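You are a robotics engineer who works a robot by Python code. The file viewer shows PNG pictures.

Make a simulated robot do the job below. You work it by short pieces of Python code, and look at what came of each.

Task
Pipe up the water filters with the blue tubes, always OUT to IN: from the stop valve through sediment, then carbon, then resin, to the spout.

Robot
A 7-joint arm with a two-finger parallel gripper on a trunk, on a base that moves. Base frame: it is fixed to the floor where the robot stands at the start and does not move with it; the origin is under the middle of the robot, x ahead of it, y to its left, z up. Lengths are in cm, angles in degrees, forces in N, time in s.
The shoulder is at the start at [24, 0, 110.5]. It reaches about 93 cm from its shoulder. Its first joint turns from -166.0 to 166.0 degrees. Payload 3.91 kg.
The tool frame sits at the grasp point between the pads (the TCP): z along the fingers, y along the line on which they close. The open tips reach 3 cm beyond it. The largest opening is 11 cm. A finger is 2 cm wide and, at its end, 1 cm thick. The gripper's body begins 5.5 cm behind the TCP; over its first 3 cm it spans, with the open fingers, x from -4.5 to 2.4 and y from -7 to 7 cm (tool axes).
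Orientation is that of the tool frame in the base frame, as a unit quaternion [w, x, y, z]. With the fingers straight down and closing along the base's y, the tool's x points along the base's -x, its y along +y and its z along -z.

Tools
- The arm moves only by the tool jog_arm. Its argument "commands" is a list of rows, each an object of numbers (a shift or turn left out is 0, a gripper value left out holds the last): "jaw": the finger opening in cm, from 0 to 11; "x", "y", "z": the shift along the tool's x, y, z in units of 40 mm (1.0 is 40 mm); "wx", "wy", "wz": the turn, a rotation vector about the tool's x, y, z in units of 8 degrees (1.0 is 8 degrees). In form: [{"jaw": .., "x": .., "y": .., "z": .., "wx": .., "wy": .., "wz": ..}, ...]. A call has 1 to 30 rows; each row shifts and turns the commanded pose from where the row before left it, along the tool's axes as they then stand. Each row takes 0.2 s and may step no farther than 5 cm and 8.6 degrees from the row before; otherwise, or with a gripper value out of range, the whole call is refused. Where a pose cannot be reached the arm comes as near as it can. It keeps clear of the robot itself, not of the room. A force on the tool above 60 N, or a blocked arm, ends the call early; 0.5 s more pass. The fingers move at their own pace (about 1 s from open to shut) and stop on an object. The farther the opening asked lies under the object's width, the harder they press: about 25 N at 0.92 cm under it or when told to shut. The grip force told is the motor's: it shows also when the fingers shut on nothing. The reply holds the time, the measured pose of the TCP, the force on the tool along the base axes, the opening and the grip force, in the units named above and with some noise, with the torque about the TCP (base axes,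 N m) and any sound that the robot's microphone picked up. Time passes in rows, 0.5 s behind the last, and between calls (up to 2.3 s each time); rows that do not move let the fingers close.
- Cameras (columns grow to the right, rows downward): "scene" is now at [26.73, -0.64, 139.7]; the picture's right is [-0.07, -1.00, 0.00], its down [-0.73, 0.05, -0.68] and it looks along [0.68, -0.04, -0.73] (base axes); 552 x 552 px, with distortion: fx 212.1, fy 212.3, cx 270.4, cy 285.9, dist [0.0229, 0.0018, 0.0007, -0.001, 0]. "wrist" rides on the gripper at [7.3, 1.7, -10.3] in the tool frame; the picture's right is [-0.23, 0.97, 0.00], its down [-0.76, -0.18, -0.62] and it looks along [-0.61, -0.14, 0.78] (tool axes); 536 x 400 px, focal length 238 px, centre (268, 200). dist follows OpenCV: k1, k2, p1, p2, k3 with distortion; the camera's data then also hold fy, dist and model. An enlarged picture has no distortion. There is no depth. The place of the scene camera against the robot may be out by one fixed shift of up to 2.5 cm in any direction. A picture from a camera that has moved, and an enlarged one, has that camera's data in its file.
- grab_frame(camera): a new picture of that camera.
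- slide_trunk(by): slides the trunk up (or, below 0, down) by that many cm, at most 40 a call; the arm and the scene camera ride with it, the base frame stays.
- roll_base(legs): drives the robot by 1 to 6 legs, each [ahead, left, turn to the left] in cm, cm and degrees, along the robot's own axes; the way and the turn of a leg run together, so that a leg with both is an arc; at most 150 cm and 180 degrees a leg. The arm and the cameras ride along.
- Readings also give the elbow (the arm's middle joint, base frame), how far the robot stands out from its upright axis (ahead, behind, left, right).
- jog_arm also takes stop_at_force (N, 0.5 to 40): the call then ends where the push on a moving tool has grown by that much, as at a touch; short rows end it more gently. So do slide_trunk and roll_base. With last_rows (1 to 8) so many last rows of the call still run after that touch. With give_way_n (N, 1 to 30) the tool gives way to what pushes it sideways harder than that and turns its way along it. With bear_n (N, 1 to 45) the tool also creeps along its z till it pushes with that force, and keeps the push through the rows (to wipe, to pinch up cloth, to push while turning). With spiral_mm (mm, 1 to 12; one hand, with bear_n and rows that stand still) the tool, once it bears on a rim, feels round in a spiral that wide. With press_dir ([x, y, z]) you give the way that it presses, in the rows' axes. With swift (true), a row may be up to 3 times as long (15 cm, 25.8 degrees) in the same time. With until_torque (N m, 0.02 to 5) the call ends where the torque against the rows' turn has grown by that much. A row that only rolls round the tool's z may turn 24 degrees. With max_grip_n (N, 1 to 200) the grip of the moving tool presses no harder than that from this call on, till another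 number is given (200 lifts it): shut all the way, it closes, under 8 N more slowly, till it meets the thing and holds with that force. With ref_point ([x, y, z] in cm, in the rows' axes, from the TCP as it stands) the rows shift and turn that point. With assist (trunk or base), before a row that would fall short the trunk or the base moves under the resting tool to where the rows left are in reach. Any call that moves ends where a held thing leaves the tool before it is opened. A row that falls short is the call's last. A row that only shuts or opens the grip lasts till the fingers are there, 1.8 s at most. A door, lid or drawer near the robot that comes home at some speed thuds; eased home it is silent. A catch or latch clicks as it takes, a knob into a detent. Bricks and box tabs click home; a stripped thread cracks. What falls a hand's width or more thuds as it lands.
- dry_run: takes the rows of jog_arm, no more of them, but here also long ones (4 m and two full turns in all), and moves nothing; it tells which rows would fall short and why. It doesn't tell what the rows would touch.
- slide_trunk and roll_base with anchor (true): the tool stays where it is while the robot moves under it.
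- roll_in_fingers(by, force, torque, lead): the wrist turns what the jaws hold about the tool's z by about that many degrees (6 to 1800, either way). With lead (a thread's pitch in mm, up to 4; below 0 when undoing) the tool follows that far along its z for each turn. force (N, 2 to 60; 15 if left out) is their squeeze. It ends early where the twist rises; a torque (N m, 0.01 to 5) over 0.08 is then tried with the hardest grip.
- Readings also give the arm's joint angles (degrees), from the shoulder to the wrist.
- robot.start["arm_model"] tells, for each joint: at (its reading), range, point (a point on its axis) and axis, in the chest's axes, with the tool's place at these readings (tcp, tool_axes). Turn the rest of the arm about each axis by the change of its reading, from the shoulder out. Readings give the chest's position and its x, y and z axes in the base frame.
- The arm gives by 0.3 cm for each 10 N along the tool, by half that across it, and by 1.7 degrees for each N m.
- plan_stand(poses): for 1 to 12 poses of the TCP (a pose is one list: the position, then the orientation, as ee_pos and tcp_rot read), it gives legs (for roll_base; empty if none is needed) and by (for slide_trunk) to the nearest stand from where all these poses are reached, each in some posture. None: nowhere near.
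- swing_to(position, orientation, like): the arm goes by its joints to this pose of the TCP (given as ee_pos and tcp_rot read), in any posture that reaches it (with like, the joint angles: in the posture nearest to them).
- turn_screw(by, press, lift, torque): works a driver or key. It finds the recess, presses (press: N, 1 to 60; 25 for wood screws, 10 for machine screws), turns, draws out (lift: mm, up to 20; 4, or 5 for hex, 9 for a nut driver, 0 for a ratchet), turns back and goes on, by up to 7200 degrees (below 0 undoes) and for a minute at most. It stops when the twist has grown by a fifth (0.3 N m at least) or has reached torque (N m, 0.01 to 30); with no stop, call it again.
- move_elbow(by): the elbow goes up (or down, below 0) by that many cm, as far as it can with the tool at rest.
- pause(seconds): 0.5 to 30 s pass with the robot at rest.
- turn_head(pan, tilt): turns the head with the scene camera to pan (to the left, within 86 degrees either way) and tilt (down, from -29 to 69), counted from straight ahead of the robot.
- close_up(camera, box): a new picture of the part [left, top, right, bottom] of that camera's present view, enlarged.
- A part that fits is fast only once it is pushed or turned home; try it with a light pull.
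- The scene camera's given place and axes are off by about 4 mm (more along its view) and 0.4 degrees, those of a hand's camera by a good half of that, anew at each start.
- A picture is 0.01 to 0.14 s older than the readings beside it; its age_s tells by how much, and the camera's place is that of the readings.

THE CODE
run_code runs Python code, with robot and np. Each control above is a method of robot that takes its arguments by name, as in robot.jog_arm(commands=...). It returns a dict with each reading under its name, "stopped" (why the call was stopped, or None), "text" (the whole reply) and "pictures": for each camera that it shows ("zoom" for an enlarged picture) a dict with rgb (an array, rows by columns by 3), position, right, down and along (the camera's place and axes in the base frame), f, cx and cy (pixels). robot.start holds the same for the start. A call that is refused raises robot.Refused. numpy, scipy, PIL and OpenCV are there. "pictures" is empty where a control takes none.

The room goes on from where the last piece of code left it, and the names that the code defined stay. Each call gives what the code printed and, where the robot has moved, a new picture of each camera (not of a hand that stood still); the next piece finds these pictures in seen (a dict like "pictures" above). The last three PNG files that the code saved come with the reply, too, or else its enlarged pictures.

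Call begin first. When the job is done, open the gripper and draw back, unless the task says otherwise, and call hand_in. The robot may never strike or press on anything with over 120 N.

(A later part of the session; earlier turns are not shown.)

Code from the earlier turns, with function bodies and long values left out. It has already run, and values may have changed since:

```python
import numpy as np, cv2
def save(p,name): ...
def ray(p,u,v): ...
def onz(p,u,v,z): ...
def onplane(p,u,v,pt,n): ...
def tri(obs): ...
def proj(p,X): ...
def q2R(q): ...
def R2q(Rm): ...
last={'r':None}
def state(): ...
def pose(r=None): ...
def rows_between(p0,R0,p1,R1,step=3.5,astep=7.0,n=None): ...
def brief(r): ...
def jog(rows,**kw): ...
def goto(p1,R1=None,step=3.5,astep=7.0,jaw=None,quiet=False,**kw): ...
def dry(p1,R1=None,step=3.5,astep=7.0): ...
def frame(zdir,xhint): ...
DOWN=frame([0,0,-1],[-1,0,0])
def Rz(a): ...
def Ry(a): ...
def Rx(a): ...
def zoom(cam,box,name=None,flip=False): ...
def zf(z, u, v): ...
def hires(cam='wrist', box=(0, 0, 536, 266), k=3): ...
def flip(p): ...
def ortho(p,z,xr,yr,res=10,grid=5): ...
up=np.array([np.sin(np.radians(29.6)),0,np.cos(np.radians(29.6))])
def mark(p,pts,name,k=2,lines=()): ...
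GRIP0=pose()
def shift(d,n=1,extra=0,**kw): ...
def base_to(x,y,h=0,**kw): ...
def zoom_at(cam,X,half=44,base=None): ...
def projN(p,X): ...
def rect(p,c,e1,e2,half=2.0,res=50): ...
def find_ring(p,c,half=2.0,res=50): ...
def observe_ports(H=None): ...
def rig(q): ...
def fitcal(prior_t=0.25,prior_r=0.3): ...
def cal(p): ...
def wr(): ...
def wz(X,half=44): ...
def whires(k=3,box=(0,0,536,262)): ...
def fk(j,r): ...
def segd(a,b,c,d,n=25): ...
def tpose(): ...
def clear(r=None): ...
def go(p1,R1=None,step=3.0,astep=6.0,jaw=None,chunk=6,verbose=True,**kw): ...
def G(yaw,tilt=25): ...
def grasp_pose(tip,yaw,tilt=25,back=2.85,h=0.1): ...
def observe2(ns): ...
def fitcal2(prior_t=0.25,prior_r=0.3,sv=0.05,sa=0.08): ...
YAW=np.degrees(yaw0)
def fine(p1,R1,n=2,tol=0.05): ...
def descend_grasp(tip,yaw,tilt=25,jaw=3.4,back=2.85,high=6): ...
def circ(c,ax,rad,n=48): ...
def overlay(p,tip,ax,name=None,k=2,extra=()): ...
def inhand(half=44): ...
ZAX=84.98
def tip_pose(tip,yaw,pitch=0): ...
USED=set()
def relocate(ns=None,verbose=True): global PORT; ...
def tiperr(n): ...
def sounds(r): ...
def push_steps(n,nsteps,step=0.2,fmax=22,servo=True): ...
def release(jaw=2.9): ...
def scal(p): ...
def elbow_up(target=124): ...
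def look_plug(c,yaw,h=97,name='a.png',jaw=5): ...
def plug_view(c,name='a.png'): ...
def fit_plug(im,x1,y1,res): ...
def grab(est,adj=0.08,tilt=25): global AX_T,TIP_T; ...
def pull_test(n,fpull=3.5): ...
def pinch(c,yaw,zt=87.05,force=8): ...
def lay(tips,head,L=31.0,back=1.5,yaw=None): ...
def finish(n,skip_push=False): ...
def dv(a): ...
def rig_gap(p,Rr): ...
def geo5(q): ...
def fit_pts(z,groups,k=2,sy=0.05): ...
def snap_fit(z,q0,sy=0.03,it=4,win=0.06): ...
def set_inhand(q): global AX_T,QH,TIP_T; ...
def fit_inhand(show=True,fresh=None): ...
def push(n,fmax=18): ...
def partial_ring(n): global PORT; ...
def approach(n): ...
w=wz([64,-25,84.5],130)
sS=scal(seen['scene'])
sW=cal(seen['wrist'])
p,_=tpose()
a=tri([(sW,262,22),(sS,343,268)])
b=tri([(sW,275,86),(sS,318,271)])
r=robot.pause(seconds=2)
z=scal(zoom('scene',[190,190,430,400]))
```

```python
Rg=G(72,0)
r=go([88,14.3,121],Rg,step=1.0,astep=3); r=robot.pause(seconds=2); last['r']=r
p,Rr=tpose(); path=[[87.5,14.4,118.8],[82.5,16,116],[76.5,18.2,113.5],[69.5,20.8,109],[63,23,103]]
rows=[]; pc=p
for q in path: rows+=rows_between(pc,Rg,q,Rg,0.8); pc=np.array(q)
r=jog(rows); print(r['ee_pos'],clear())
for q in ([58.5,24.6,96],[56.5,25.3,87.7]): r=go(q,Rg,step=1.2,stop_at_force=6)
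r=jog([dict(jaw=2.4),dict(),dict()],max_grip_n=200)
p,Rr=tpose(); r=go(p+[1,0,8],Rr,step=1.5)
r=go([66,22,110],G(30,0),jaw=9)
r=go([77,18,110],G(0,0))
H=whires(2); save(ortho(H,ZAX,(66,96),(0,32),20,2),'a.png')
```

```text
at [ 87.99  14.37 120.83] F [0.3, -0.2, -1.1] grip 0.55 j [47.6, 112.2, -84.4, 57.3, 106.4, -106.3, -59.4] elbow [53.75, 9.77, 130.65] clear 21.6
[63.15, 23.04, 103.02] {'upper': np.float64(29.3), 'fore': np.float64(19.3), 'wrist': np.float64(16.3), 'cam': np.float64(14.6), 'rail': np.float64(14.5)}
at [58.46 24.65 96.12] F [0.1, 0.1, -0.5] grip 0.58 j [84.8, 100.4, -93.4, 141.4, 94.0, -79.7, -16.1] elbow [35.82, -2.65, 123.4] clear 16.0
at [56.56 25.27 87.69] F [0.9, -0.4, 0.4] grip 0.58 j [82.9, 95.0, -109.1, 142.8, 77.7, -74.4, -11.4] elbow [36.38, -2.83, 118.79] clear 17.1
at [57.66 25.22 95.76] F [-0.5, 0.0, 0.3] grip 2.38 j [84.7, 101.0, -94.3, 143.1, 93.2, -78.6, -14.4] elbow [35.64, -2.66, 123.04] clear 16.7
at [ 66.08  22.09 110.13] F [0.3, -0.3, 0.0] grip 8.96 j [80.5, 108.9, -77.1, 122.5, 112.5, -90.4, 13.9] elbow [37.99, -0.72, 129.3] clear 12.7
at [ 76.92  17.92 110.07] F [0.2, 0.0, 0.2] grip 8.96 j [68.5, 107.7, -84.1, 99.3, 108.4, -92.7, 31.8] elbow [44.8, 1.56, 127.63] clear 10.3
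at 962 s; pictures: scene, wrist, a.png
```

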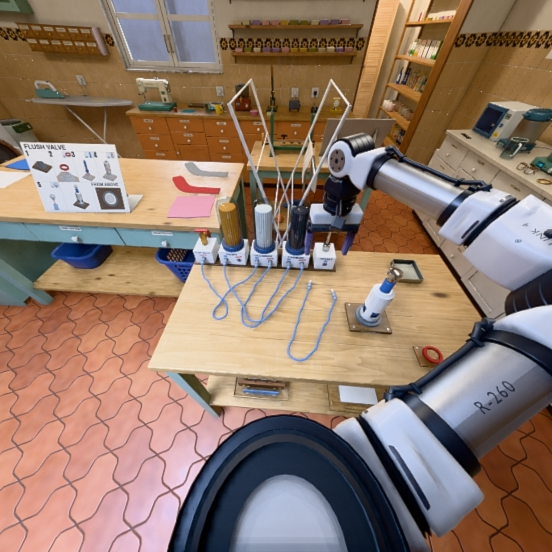

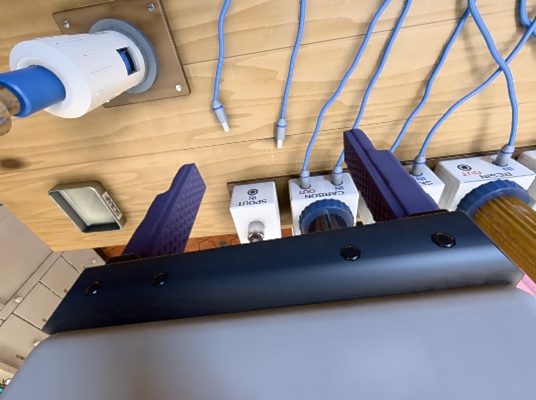

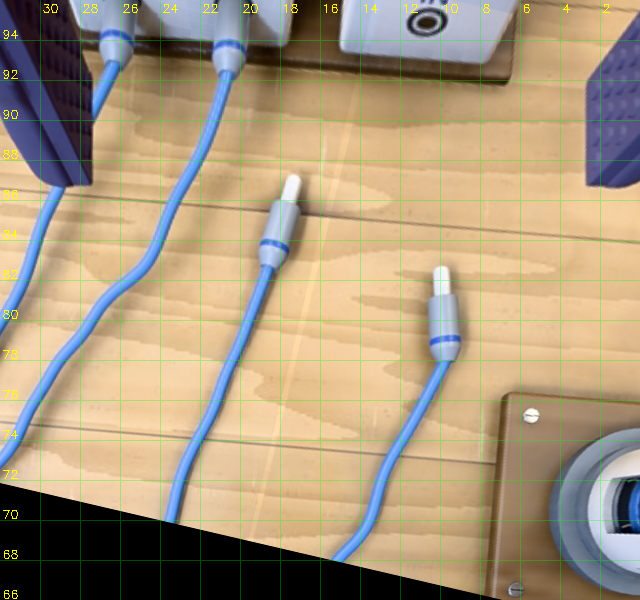

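```python
r=go([77,14,116],G(-10,0),jaw=5)
base_to(8,46,0); r=state()
est=look_plug([85,18],-17,name='c.png')
elbow_up(124)
grab(est,adj=0.25)
fit_inhand()
```

```text
at [ 76.86  14.15 116.07] F [-0.6, -0.9, 0.3] grip 4.94 j [70.6, 111.7, -80.5, 92.4, 112.2, -97.4, 34.7] elbow [43.1, 2.21, 130.32] clear 12.9
base [7.68, 46.13, 0.4] None
at [85.97 17.67 97.07] F [-0.3, 0.4, -0.1] grip 4.94 j [65.3, 96.0, -96.1, 74.8, 97.7, -85.7, 26.2] elbow [49.81, 15.45, 119.96] clear 10.3
score 1.15
plug tip [87.09 17.45] yaw 343.8
elbow [50.51, 15.95, 123.23] [64.1, 102.2, -104.6, 74.9, 106.0, -79.5, 25.0] None
at [82.93 18.27 93.39] F [-0.3, -0.9, 0.0] grip 3.35 j [79.4, 103.6, -108.2, 103.3, 80.7, -50.8, 46.1] elbow [41.41, 12.34, 123.9] clear 7.0
touch [82.92 18.89 87.2 ] planned [82.89 18.66 87.3 ]
grip 1.27 25.0 [0.21, -0.02, -0.03]
tip in hand by plan [-2.84 -0.22  3.75]
at [82.91 18.73 92.23] F [-0.7, -0.4, -0.2] grip 1.27 j [78.9, 102.3, -108.9, 103.5, 78.7, -50.7, 47.4] elbow [41.75, 12.14, 123.15] clear 7.4
inhand [ 0.51 -0.19 -1.74 -0.03  0.  ] [16, 16, 16, 16, 16] 0.004
 taken
at 980 s; pictures: scene, wrist, c.png, a.png, b.png
```

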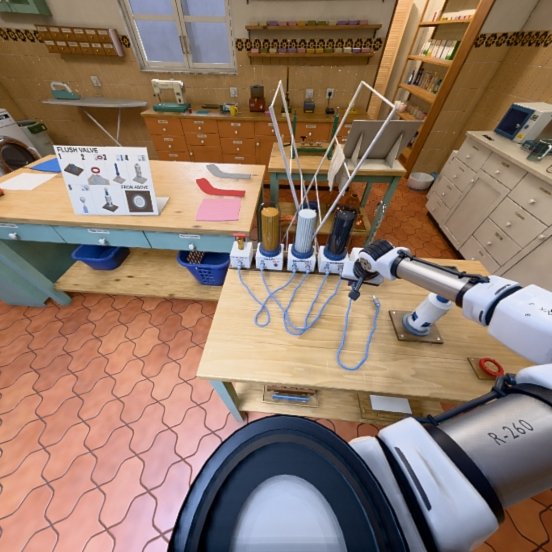

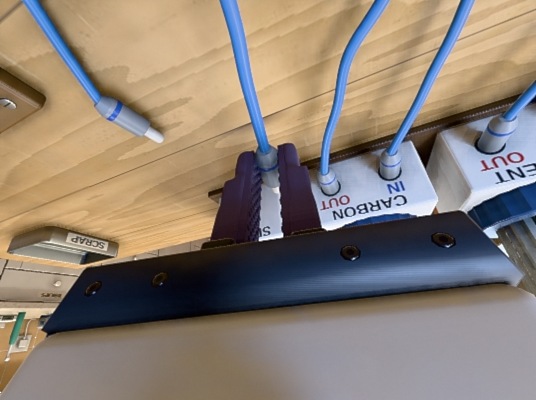

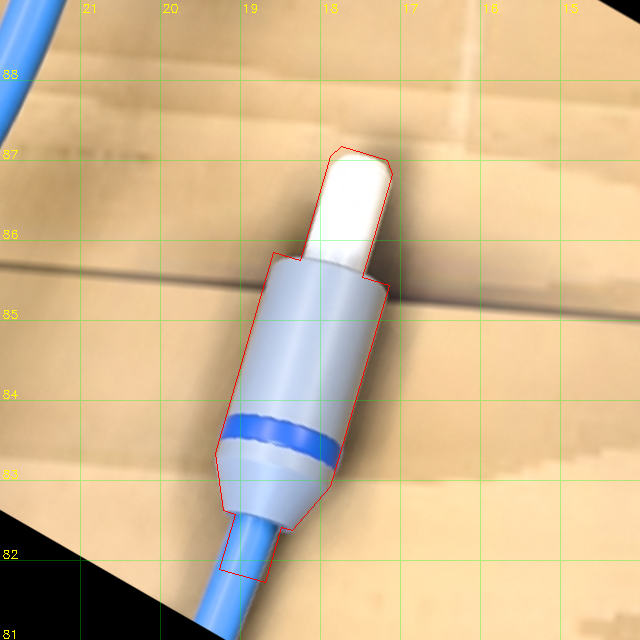

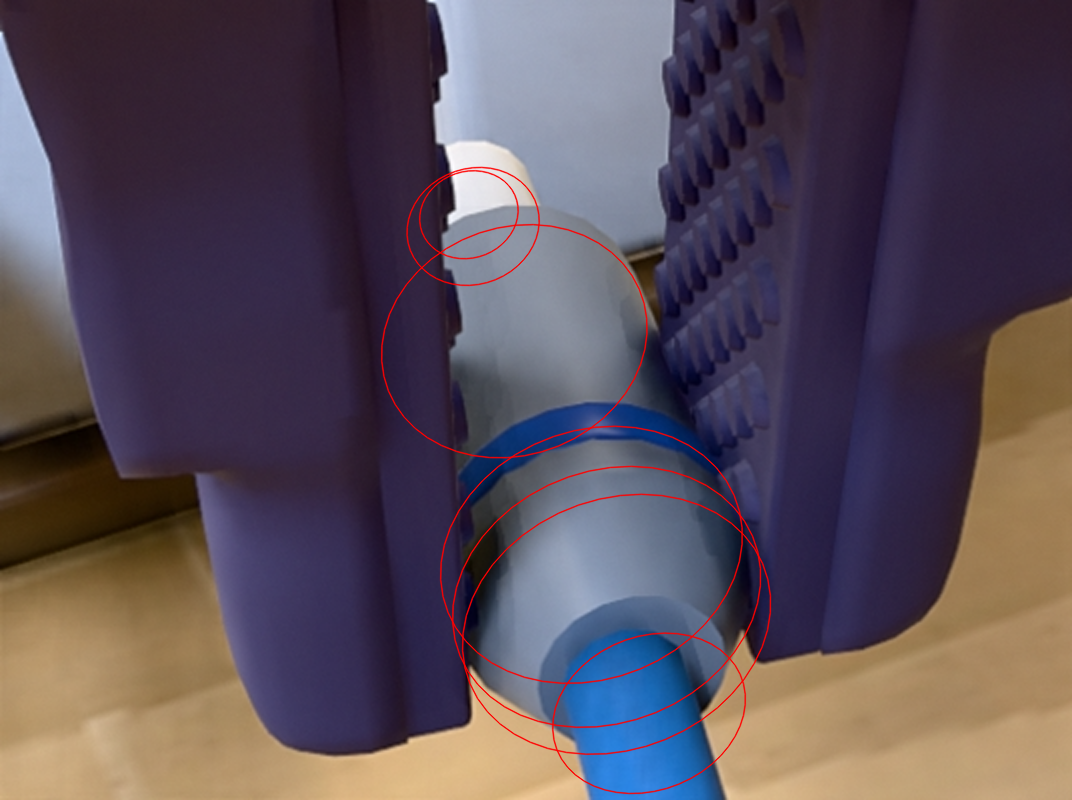

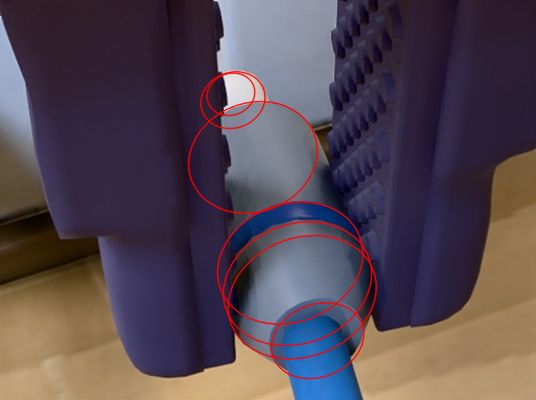

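```python
r=go(*tip_pose([83,20,102],-8),step=1.5,astep=4)
r=go(*tip_pose([81,41,102],10),step=1.5,astep=4)
r=go(*tip_pose([89,45.5,94],YAW),step=1.5,astep=4)
save(zoom('scene',[210,230,430,400]),'c.png')
relocate()
approach('R_OUT')
```

```text
at [ 78.61  20.76 104.41] F [-0.4, -0.7, -0.4] grip 1.27 j [89.2, 107.1, -91.5, 111.4, 92.9, -62.0, 33.4] elbow [35.76, 11.91, 127.09] clear 8.4
at [ 76.82  40.15 104.12] F [0.0, -0.3, -0.7] grip 1.27 j [76.9, 105.7, -86.9, 127.4, 87.5, -65.6, 44.8] elbow [42.92, 13.57, 126.44] clear 25.7
at [84.51 45.95 96.17] F [-0.7, -1.5, 0.1] grip 1.27 j [56.1, 101.4, -99.4, 114.9, 73.9, -67.1, 69.5] elbow [54.57, 18.99, 122.93] clear 19.9
rings ['SP_IN'] shift [-0.13  0.04 -0.06] res 0.0033411330250796567
at [87.85 45.78 91.52] F [0.5, 0.1, 0.7] grip 1.27 j [51.8, 97.6, -104.4, 107.4, 70.6, -63.5, 67.6] elbow [56.56, 20.53, 120.17] clear 18.1
no rings
inhand [ 0.49 -0.18 -1.72 -0.03 -0.05] [16, 16, 15, 16, 16] 0.005
no rings
partial [ 0.04 -0.07] 25 25
err [-0.8   0.19  0.01] [0.07 0.25]
no rings
partial [-0.08 -0.12] 24 24
err [-0.76 -0.01 -0.01] [0.15 0.29]
at 997 s; pictures: scene, wrist, c.png, a.png
```

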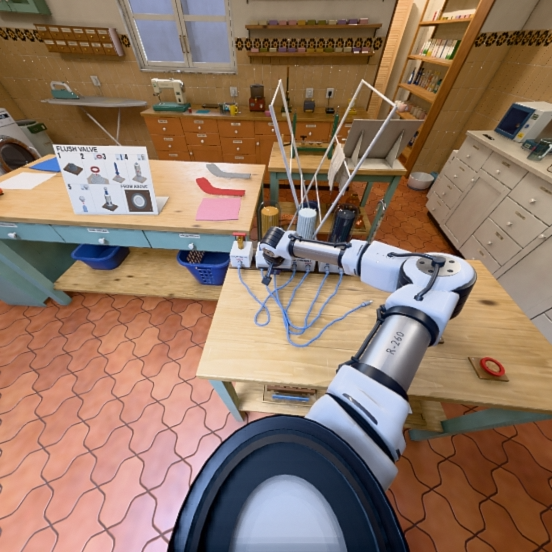

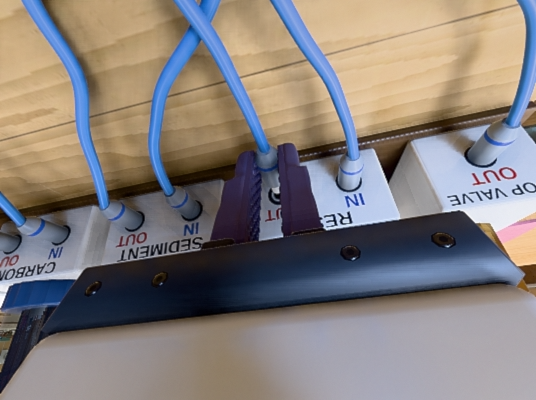

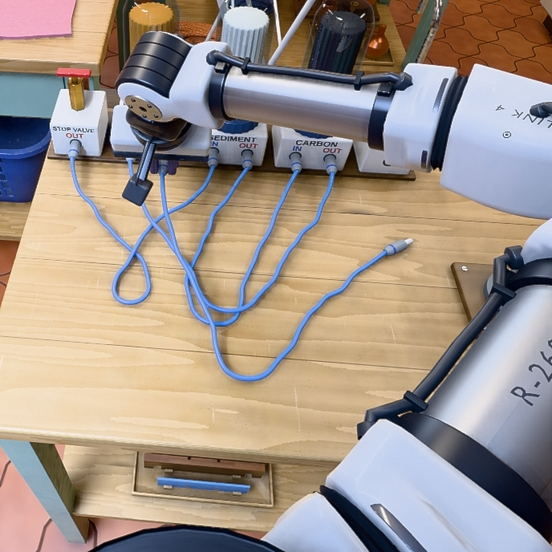

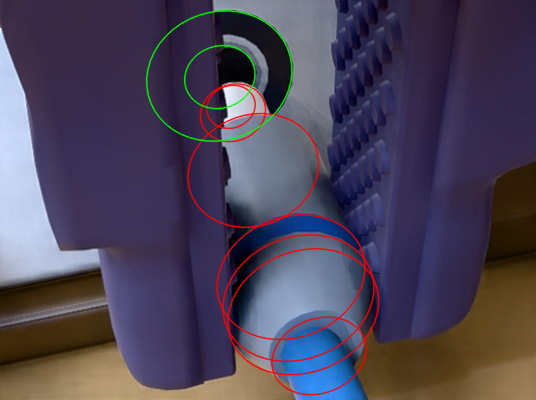

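```python
finish('R_OUT')
if 'R_OUT' in USED:
    r=go([78,26,106],G(-30,5),jaw=5); elbow_up(125)
    est=look_plug([80.5,15],-55,h=99,name='b.png')
```

```text
-0.61:-0,0,-0 | -0.44:-0,-0,-0 | -0.22:-0,0,-0 | -0.11:0,0,0 | 0.11:0,0,0 | 0.14:-0,0,-0 | 0.21:-2,-1,-2 | 0.45:-3,-1,-3 | 0.50:-3,-1,-3 | 0.54:-5,-1,-3 | 0.88:-3,0,-3 | 1.04:-4,0,-3 | 1.02:-7,-0,-1 | 1.18:-9,-1,-2 | 1.23:-12,-1,-1 | 1.48:-9,0,-1['heard: snap'] | 1.55:-10,0,0 | 1.60:-12,-0,-1 | 1.70:-17,-1,-1 | 1.61:-20,-2,-1
final [ 1.61 -0.04 -0.19] snap True
pull 1.69:-15.4 | 1.64:-10.0 | 1.61:-4.6 | 1.61:-4.1 | 1.61:1.2 | 1.62:2.3 | 1.67:5.2  rest [2.74, 0.95, -2.24] ok True
open 2.9 [0.98, 0.48, -0.86]
None
at [ 83.22  45.54 102.16] F [0.0, 0.0, 0.6] grip 2.9 j [59.5, 104.9, -93.1, 117.3, 79.8, -69.5, 67.4] elbow [52.39, 18.44, 126.16] clear 22.5
at [ 77.9   26.17 106.24] F [0.0, 0.2, 0.6] grip 4.98 j [77.1, 107.8, -89.3, 104.3, 103.1, -84.0, 57.4] elbow [42.96, 13.6, 127.91] clear 14.1
elbow [42.96, 13.6, 127.91] [77.1, 107.8, -89.3, 104.3, 103.1, -84.0, 57.4] None
at [81.11 14.28 99.11] F [-0.4, 0.1, -0.2] grip 4.98 j [73.6, 100.6, -98.1, 81.5, 102.0, -83.8, 62.1] elbow [45.18, 13.2, 122.87] clear 3.1
score 1.21
plug tip [79.86 11.35] yaw 293.3
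at 1032 s; pictures: scene, wrist, a.png, b.png
```

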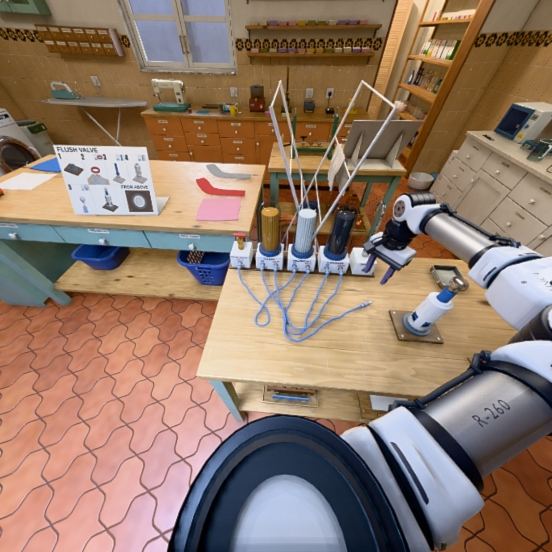

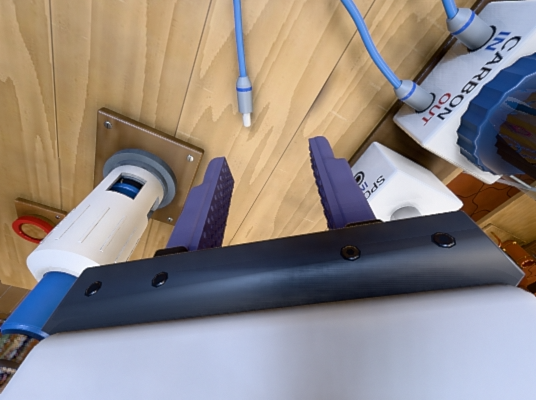

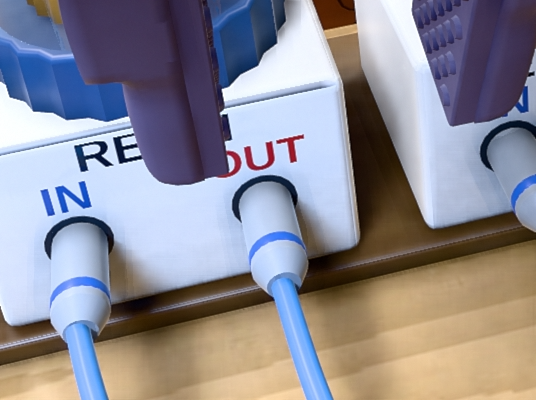

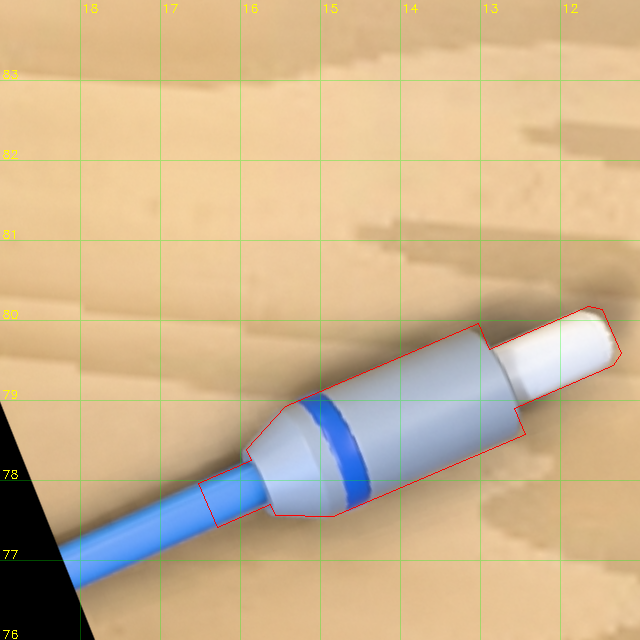

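```python
est=(est[0],est[1]-360)
r=go([80,19,99],G(est[1],14)); elbow_up(125)
grab(est,adj=0.2)
fit_inhand()
r=go(*tip_pose([85,16,92],-40),step=1.5,astep=4); elbow_up(126)
r=go(*tip_pose([88,13,91],-15),step=1.5,astep=4); print(clear())
```

```text
at [80.   18.8  99.01] F [0.3, -0.3, 0.3] grip 4.98 j [75.1, 106.8, -101.1, 99.7, 90.6, -76.9, 91.5] elbow [44.09, 13.5, 126.41] clear 9.1
elbow [44.09, 13.5, 126.41] [75.1, 106.8, -101.1, 99.7, 90.6, -76.9, 91.5] None
at [78.11 15.36 93.45] F [0.4, 0.3, 0.5] grip 3.37 j [77.6, 104.9, -109.2, 105.9, 73.1, -70.5, 100.6] elbow [42.58, 12.87, 124.6] clear 6.6
touch [78.16 15.32 87.06] planned [78.15 15.32 87.3 ]
grip 1.27 24.9 [0.32, 0.12, -0.1]
tip in hand by plan [-2.81 -0.02  3.73]
at [78.23 15.26 92.12] F [0.5, -0.9, -0.1] grip 1.27 j [77.5, 104.4, -110.0, 105.5, 73.0, -69.6, 100.6] elbow [42.41, 12.64, 123.94] clear 6.4
inhand [ 0.3  -0.32 -1.38 -0.03 -0.43] [16, 16, 16, 16, 16] 0.004
 taken
at [81.8  18.74 94.57] F [-0.9, 0.2, -0.4] grip 1.27 j [76.8, 104.9, -106.8, 105.6, 75.5, -62.1, 75.3] elbow [43.11, 12.8, 124.91] clear 7.7
elbow [43.11, 12.8, 124.91] [76.8, 104.9, -106.8, 105.6, 75.5, -62.1, 75.3] None
at [83.93 13.98 93.08] F [-0.1, -0.3, -0.8] grip 1.27 j [80.3, 99.3, -105.3, 95.3, 85.2, -53.4, 33.7] elbow [41.44, 11.69, 121.41] clear 4.8
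{'upper': np.float64(25.2), 'fore': np.float64(7.8), 'wrist': np.float64(8.5), 'cam': np.float64(11.3), 'rail': np.float64(4.8)}
at 1049 s; pictures: scene, wrist, a.png, b.png
```

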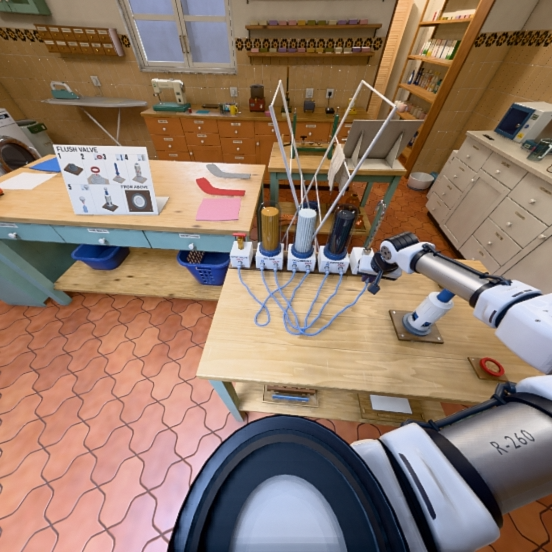

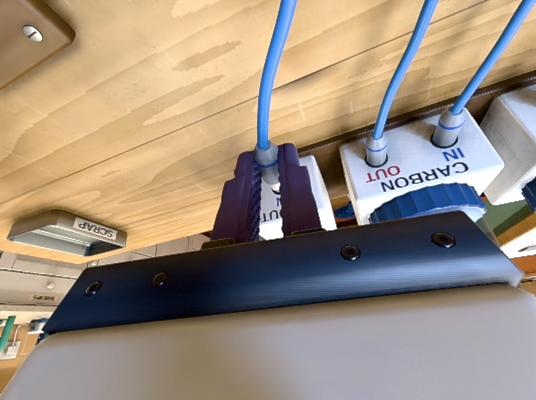

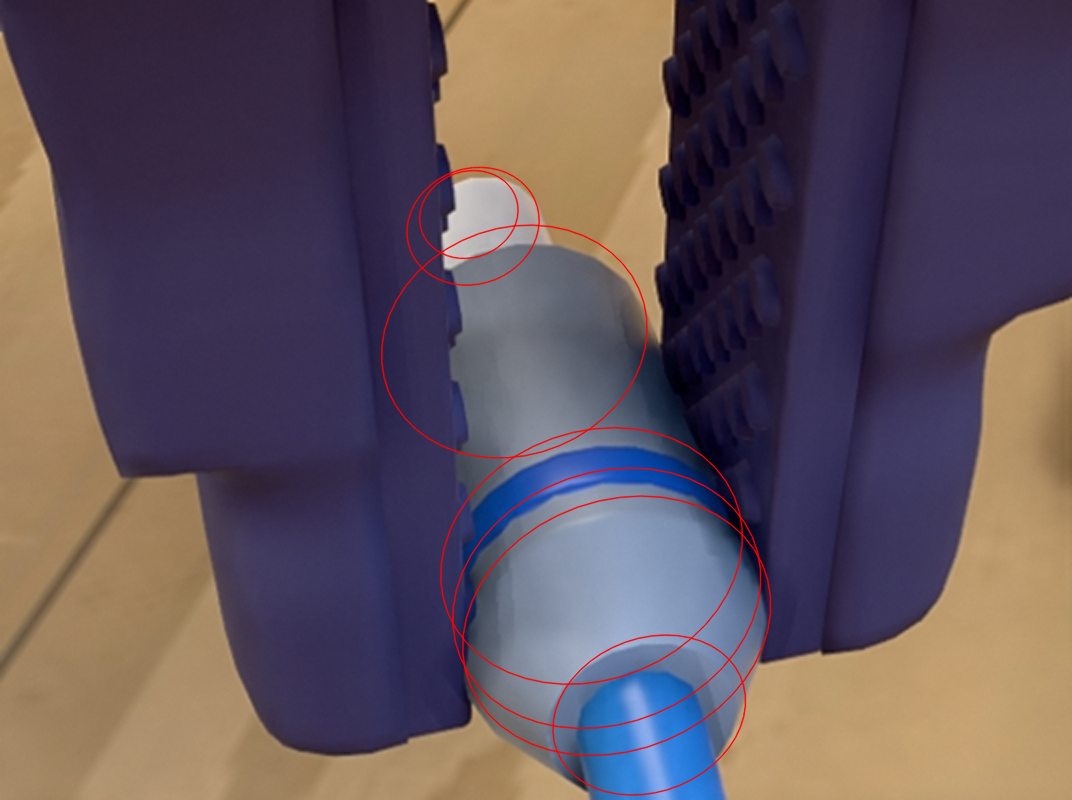

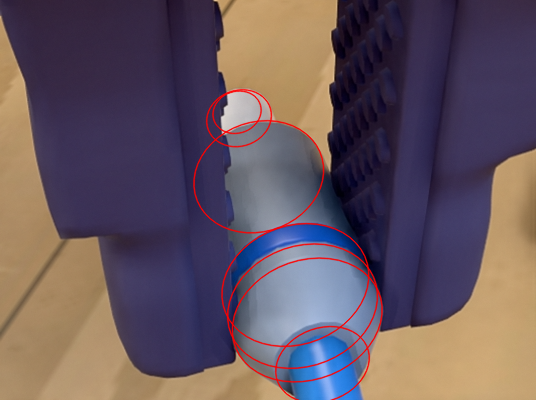

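```python
elbow_up(126)
approach('SP_IN'); print(clear())
```

```text
elbow [42.37, 13.33, 125.54] [77.7, 107.2, -113.3, 95.3, 92.6, -45.4, 33.9] None
at [85.02 12.13 91.77] F [0.1, 0.8, -0.5] grip 1.27 j [77.5, 102.1, -112.0, 89.0, 96.1, -45.2, 15.8] elbow [42.82, 12.24, 122.92] clear 5.1
no rings
inhand [ 0.33 -0.34 -1.5  -0.04 -0.47] [16, 16, 16, 15, 16] 0.004
no rings
partial [-0.19  0.06] 25 25
err [-0.82 -0.01 -0.05] [-0.07 -0.31]
{'upper': np.float64(22.2), 'fore': np.float64(4.5), 'wrist': np.float64(7.1), 'cam': np.float64(7.9), 'rail': np.float64(8.1)}
at 1054 s; pictures: scene, wrist, a.png
```

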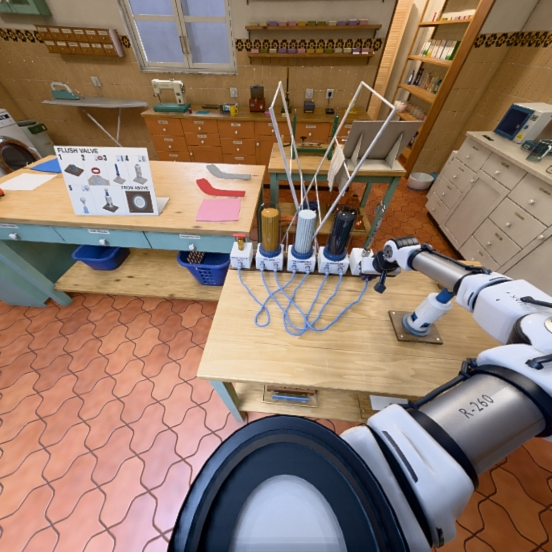

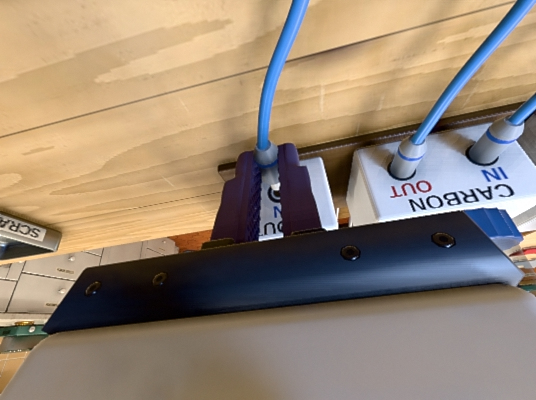

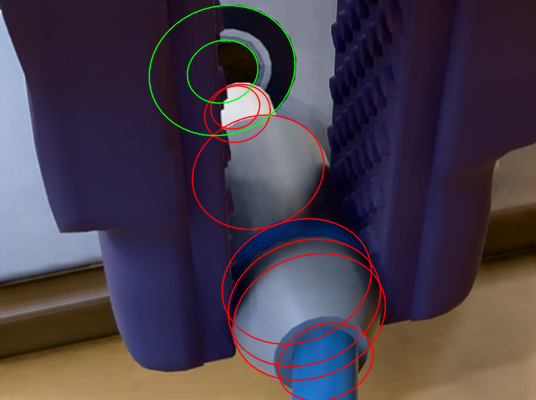

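```python
n='SP_IN'
if push(n) and pull_test(n):
    USED.add(n); release()
    p,Rr=tpose(); r=go(p+[-4,7,8],Rr)
    r=go([80,36,104],G(-5,22),jaw=11)
    HF=whires(3); save(flip(HF),'a.png')
```

```text
-0.58:-0,0,-0 | -0.44:-0,-0,-0 | -0.17:0,0,0 | -0.09:-0,0,-0 | 0.12:0,-0,-0 | 0.27:-0,-0,-0 | 0.32:-1,-0,-2 | 0.47:-3,-0,-2 | 0.60:-2,-1,-4 | 0.60:-4,-1,-3 | 0.82:-3,-1,-3 | 1.02:-3,-1,-1 | 0.94:-5,-1,-1 | 1.20:-7,0,-1 | 1.20:-8,-0,-1 | 1.29:-12,1,1 | 1.61:-9,0,0['heard: snap'] | 1.83:-9,0,-0 | 1.83:-12,-0,0 | 1.70:-17,1,0 | 1.81:-22,2,0
final [ 1.81 -0.2  -0.17] snap True
pull 1.69:-17.5 | 1.68:-12.0 | 1.62:-7.2 | 1.74:-4.5 | 1.73:-1.9 | 1.75:2.2 | 1.70:5.3  rest [0.2, 0.13, -2.31] ok True
open 2.88 [-0.22, 0.31, -0.67]
None
at [ 83.84  18.86 102.11] F [-0.1, -0.2, -0.5] grip 2.88 j [80.9, 108.8, -100.1, 100.1, 97.1, -55.1, 24.7] elbow [40.66, 13.22, 127.8] clear 8.9
at [ 79.82  35.73 104.14] F [0.1, 0.9, 0.3] grip 10.96 j [75.0, 106.7, -89.6, 119.8, 86.8, -68.4, 54.3] elbow [44.15, 13.92, 127.2] clear 22.4
at 1088 s; pictures: scene, wrist, a.png
```

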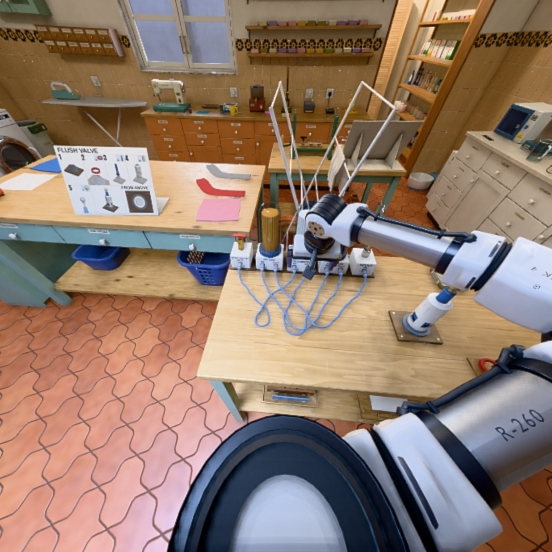

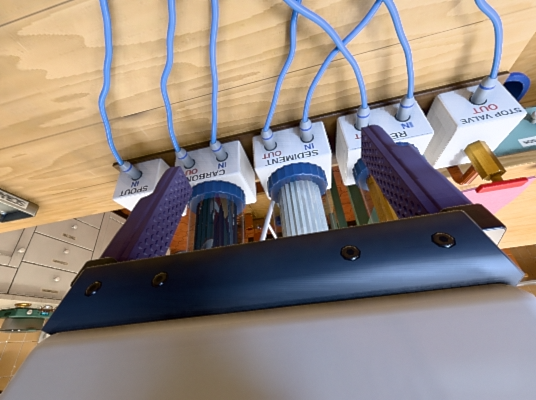

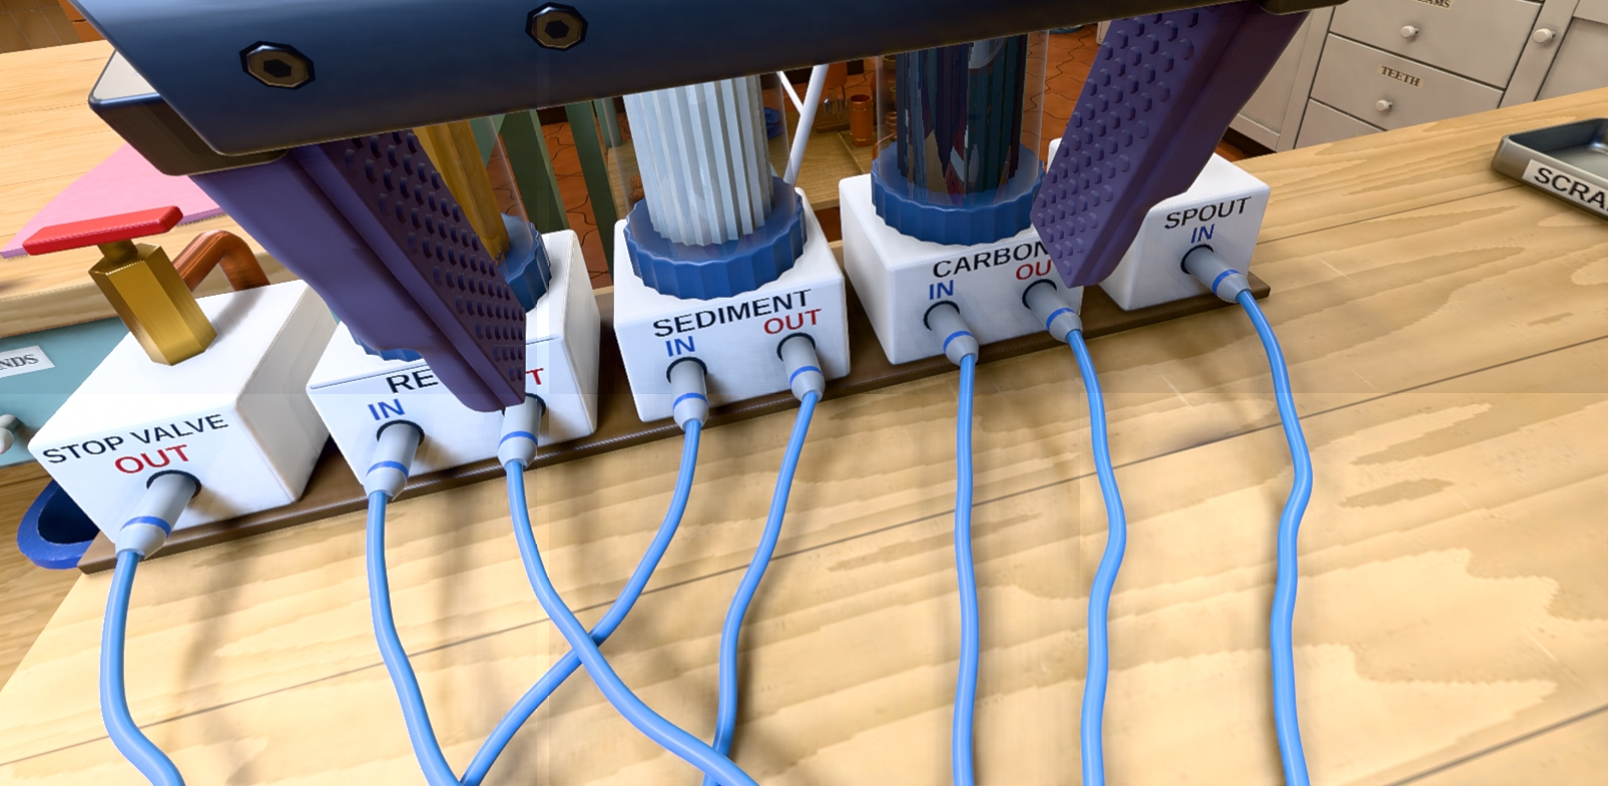

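```python
r=go([68,38,116],G(-5,0))
H=whires(3); save(ortho(H,84.6,(58,100),(2,68),15,5),'a.png')
r=go([66,44,126],G(60,0),jaw=5)
base_to(11,70); base_to(14,111); base_to(45,118); base_to(79.1,119.4)
r=robot.turn_head(pan=10,tilt=35); r=state(); print(r['ee_pos'],r['joint angles'])
```

```text
at [ 68.13  38.04 116.04] F [0.0, -0.2, -0.4] grip 10.96 j [78.5, 109.3, -68.6, 119.9, 117.4, -97.6, 51.9] elbow [41.68, 14.01, 130.14] clear 28.1
at [ 66.03  44.01 126.17] F [-0.3, -0.7, -0.7] grip 4.99 j [67.5, 110.6, -54.0, 113.3, 125.6, -111.3, -0.2] elbow [47.24, 16.75, 131.53] clear 28.8
base [10.94, 69.88, 0.1] None
base [13.93, 110.5, -0.3] None
base [46.13, 118.22, -0.1] None
base [78.23, 119.65, -0.2] None
[136.63, 116.89, 126.18] [67.5, 110.6, -54.1, 113.3, 125.6, -111.3, -0.1]
at 1105 s; pictures: scene, wrist, a.png
```

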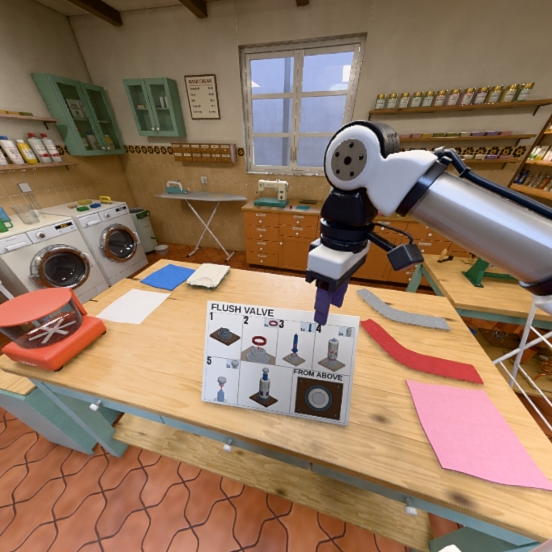

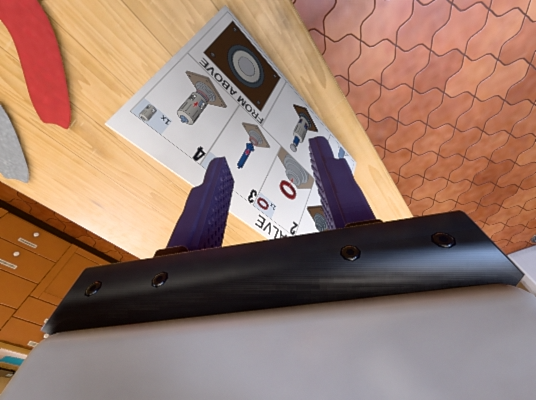

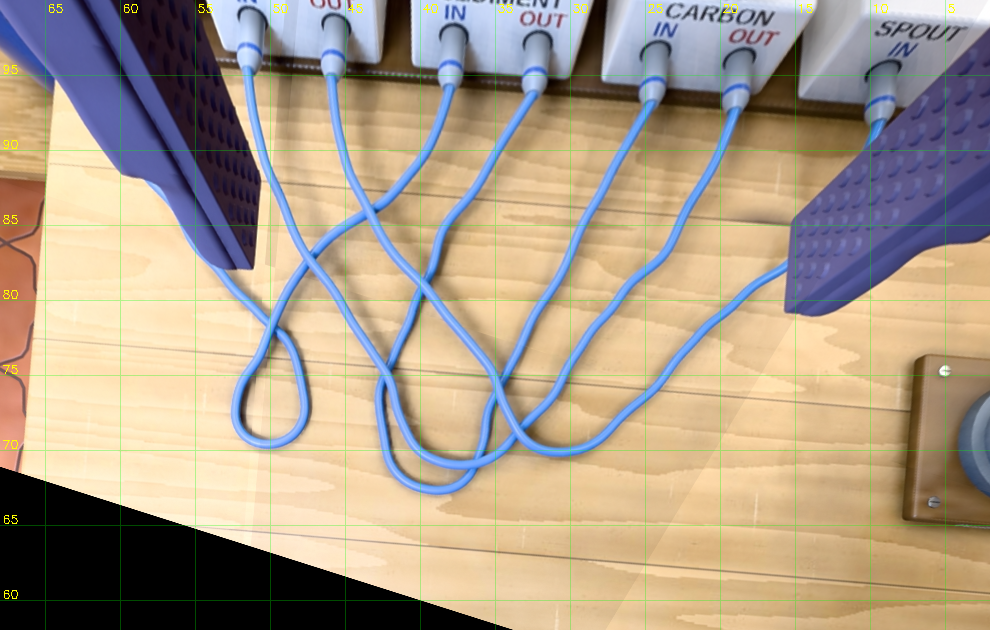

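```python
base_to(82,119.4); r=state()
pk=np.array([151.25,127.32,110.55]); Rk=GRIP0[1]
r=go([147,127.3,124],Rz(90)*DOWN,step=2.5)
r=go(pk+up*5.8,Rk,step=1.5,astep=4,stop_at_force=5); fine(pk+up*5.8,Rk,1)
w=wr(); t0=pk-np.array([0.17,0,-0.1])
mark(w,[t0],'a.png',lines=[(t0+[0,-8,0],t0+[0,21,0])])
```

```text
base [82.15, 119.16, 0.2] None
at [146.93 127.33 124.26] F [0.1, -0.2, 0.8] grip 4.99 j [45.4, 110.0, -62.4, 103.3, 117.2, -110.3, -22.2] elbow [131.38, 97.77, 131.04] clear 107.3
at [154.26 127.38 115.52] F [0.3, 0.3, -0.4] grip 4.99 j [31.8, 108.7, -88.7, 75.4, 131.1, -115.5, -38.9] elbow [136.87, 104.38, 128.73] clear 113.2
at 1115 s; pictures: scene, wrist, a.png
```

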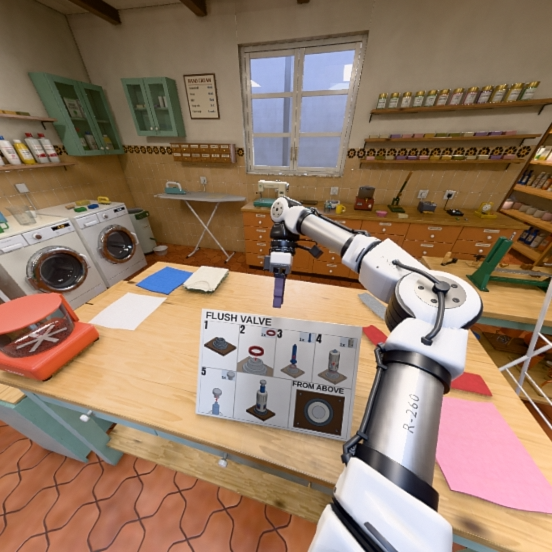

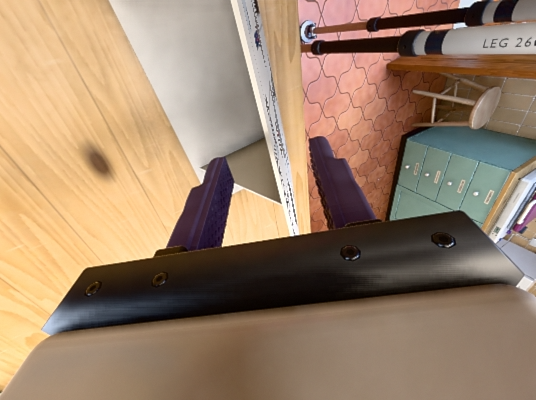

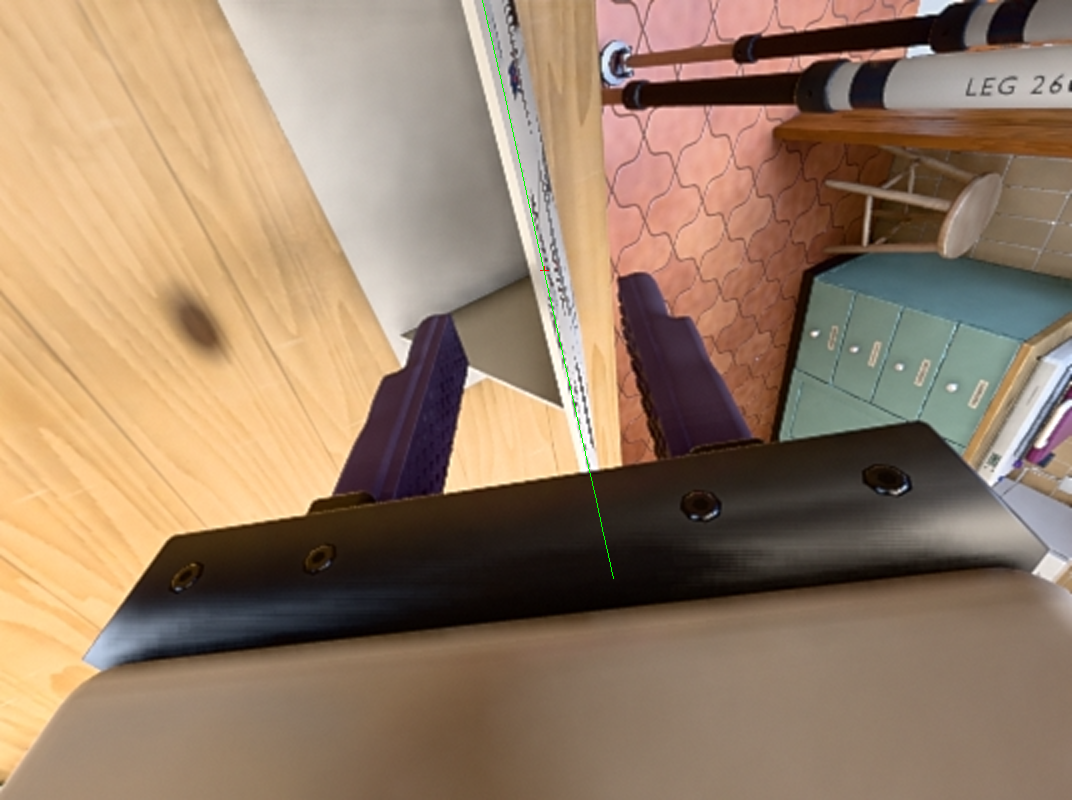

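```python
DEEP=1.5
r=go(pk-up*DEEP,Rk,step=1.0,stop_at_force=5)
r=jog([dict(jaw=2.0)],max_grip_n=200); r=jog([dict(jaw=0.0),dict(),dict(),dict()]); print(r['grip_width'],r['grip_force'],r['mean force'])
GRIP1=tpose(); print(GRIP1[0])
r=go(GRIP1[0]+[-1,0,3],Rk,step=0.5,stop_at_force=10)
r=go(GRIP1[0]+[-4,0,6.5],Rk,step=1,stop_at_force=8)
r=robot.pause(seconds=1); last['r']=r; print(r['mean force'],r['wrist_torque'])
```

```text
at [150.49 127.19 109.21] F [0.2, 0.0, -0.1] grip 4.99 j [37.6, 105.5, -90.7, 89.3, 129.9, -107.0, -35.1] elbow [135.55, 100.87, 126.6] clear 110.8
0.27 25.0 [0.62, -0.05, 0.06]
[150.29 127.18 109.1 ]
at [149.45 127.23 112.32] F [-0.3, -0.1, -3.5] grip 0.27 j [38.7, 108.0, -88.3, 90.3, 132.5, -108.5, -33.7] elbow [134.94, 100.62, 128.12] clear 110.7
at [146.34 127.06 115.37] F [0.0, 0.5, -3.4] grip 0.27 j [41.8, 110.8, -84.8, 95.1, 136.7, -109.2, -30.8] elbow [133.35, 100.06, 130.11] clear 109.5
[-0.08, 0.15, -2.74] [0.0, -0.17, 0.0]
at 1126 s; pictures: scene, wrist
```

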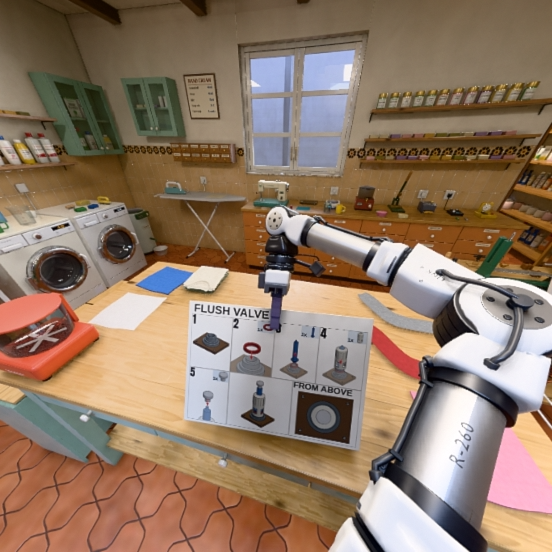

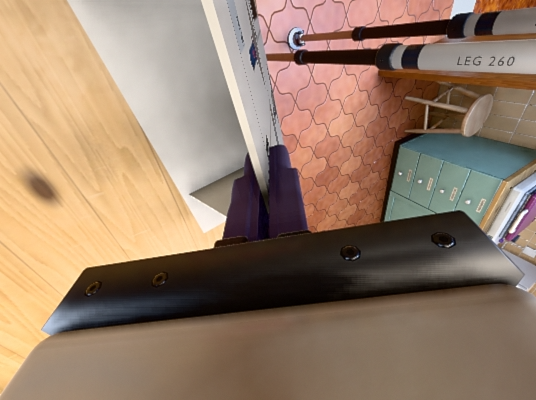

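```python
base_to(45,118); base_to(12,110); base_to(7,66); print(last['r']['ee_pos'])
base_to(4,29); r=state(); print(r['ee_pos'],r['mean force'],r['wrist_torque'],r['grip_width'])
r=robot.turn_head(pan=0,tilt=45); r=state()
dry([60.4,33.1,109.3],Rk)
```

```text
base [44.53, 118.06, -0.1] None
base [11.94, 109.68, 0.3] None
base [6.65, 66.14, -0.2] None
[71.2, 73.65, 115.6]
base [4.02, 29.39, -0.0] None
[68.48, 36.95, 115.49] [0.1, -0.04, -2.66] [-0.01, -0.14, 0.03] 0.27
every row is in reach
at 1141 s; pictures: scene, wrist
```

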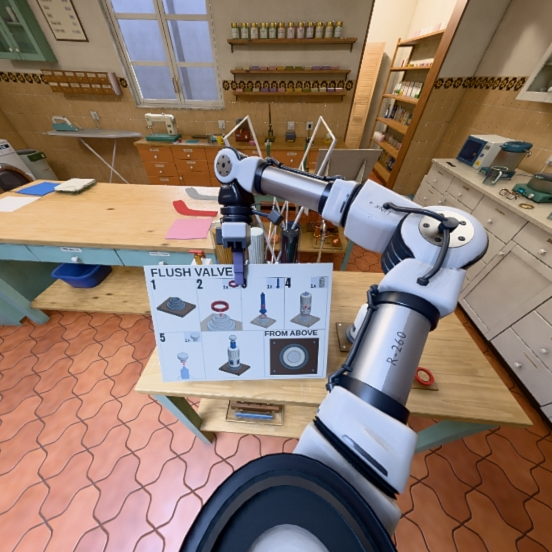

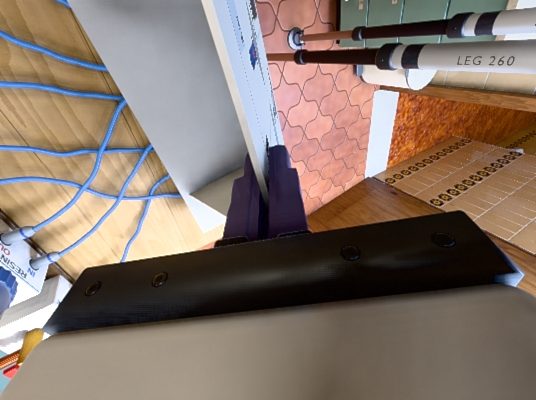

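```python
Rk2=Ry(0.8)*Rk
r=go([60.2,33.3,114],Rk2,step=1.2,stop_at_force=6)
r=go([60.2,33.3,110.3],Rk2,step=0.6,stop_at_force=4)
p,_=tpose(); r=shift([0,0,-1.8],18,0,stop_at_force=2.5); print(r['stopped'],tpose()[0])
r=robot.pause(seconds=1); last['r']=r; print(r['mean force'],r['wrist_torque'])
save(flip(whires(2,(0,0,300,262))),'a.png')
```

```text
at [ 60.36  33.28 114.28] F [-1.6, 0.3, -2.6] grip 0.27 j [55.2, 110.4, -79.7, 113.6, 139.9, -104.9, -26.3] elbow [49.87, 3.73, 130.09] clear 22.2
at [ 60.23  33.15 110.39] F [0.1, 0.5, -3.2] grip 0.27 j [55.1, 107.5, -83.5, 116.1, 135.8, -102.0, -26.6] elbow [50.25, 2.88, 128.3] clear 20.1
stopped in row 13: the force on the tool changed by as much as was asked; the commanded pose now lies on the row's line, as far along as the tool got [ 60.3   33.36 109.19]
[-0.11, 0.11, -2.63] [0.03, -0.18, -0.02]
at 1152 s; pictures: scene, wrist, a.png
```

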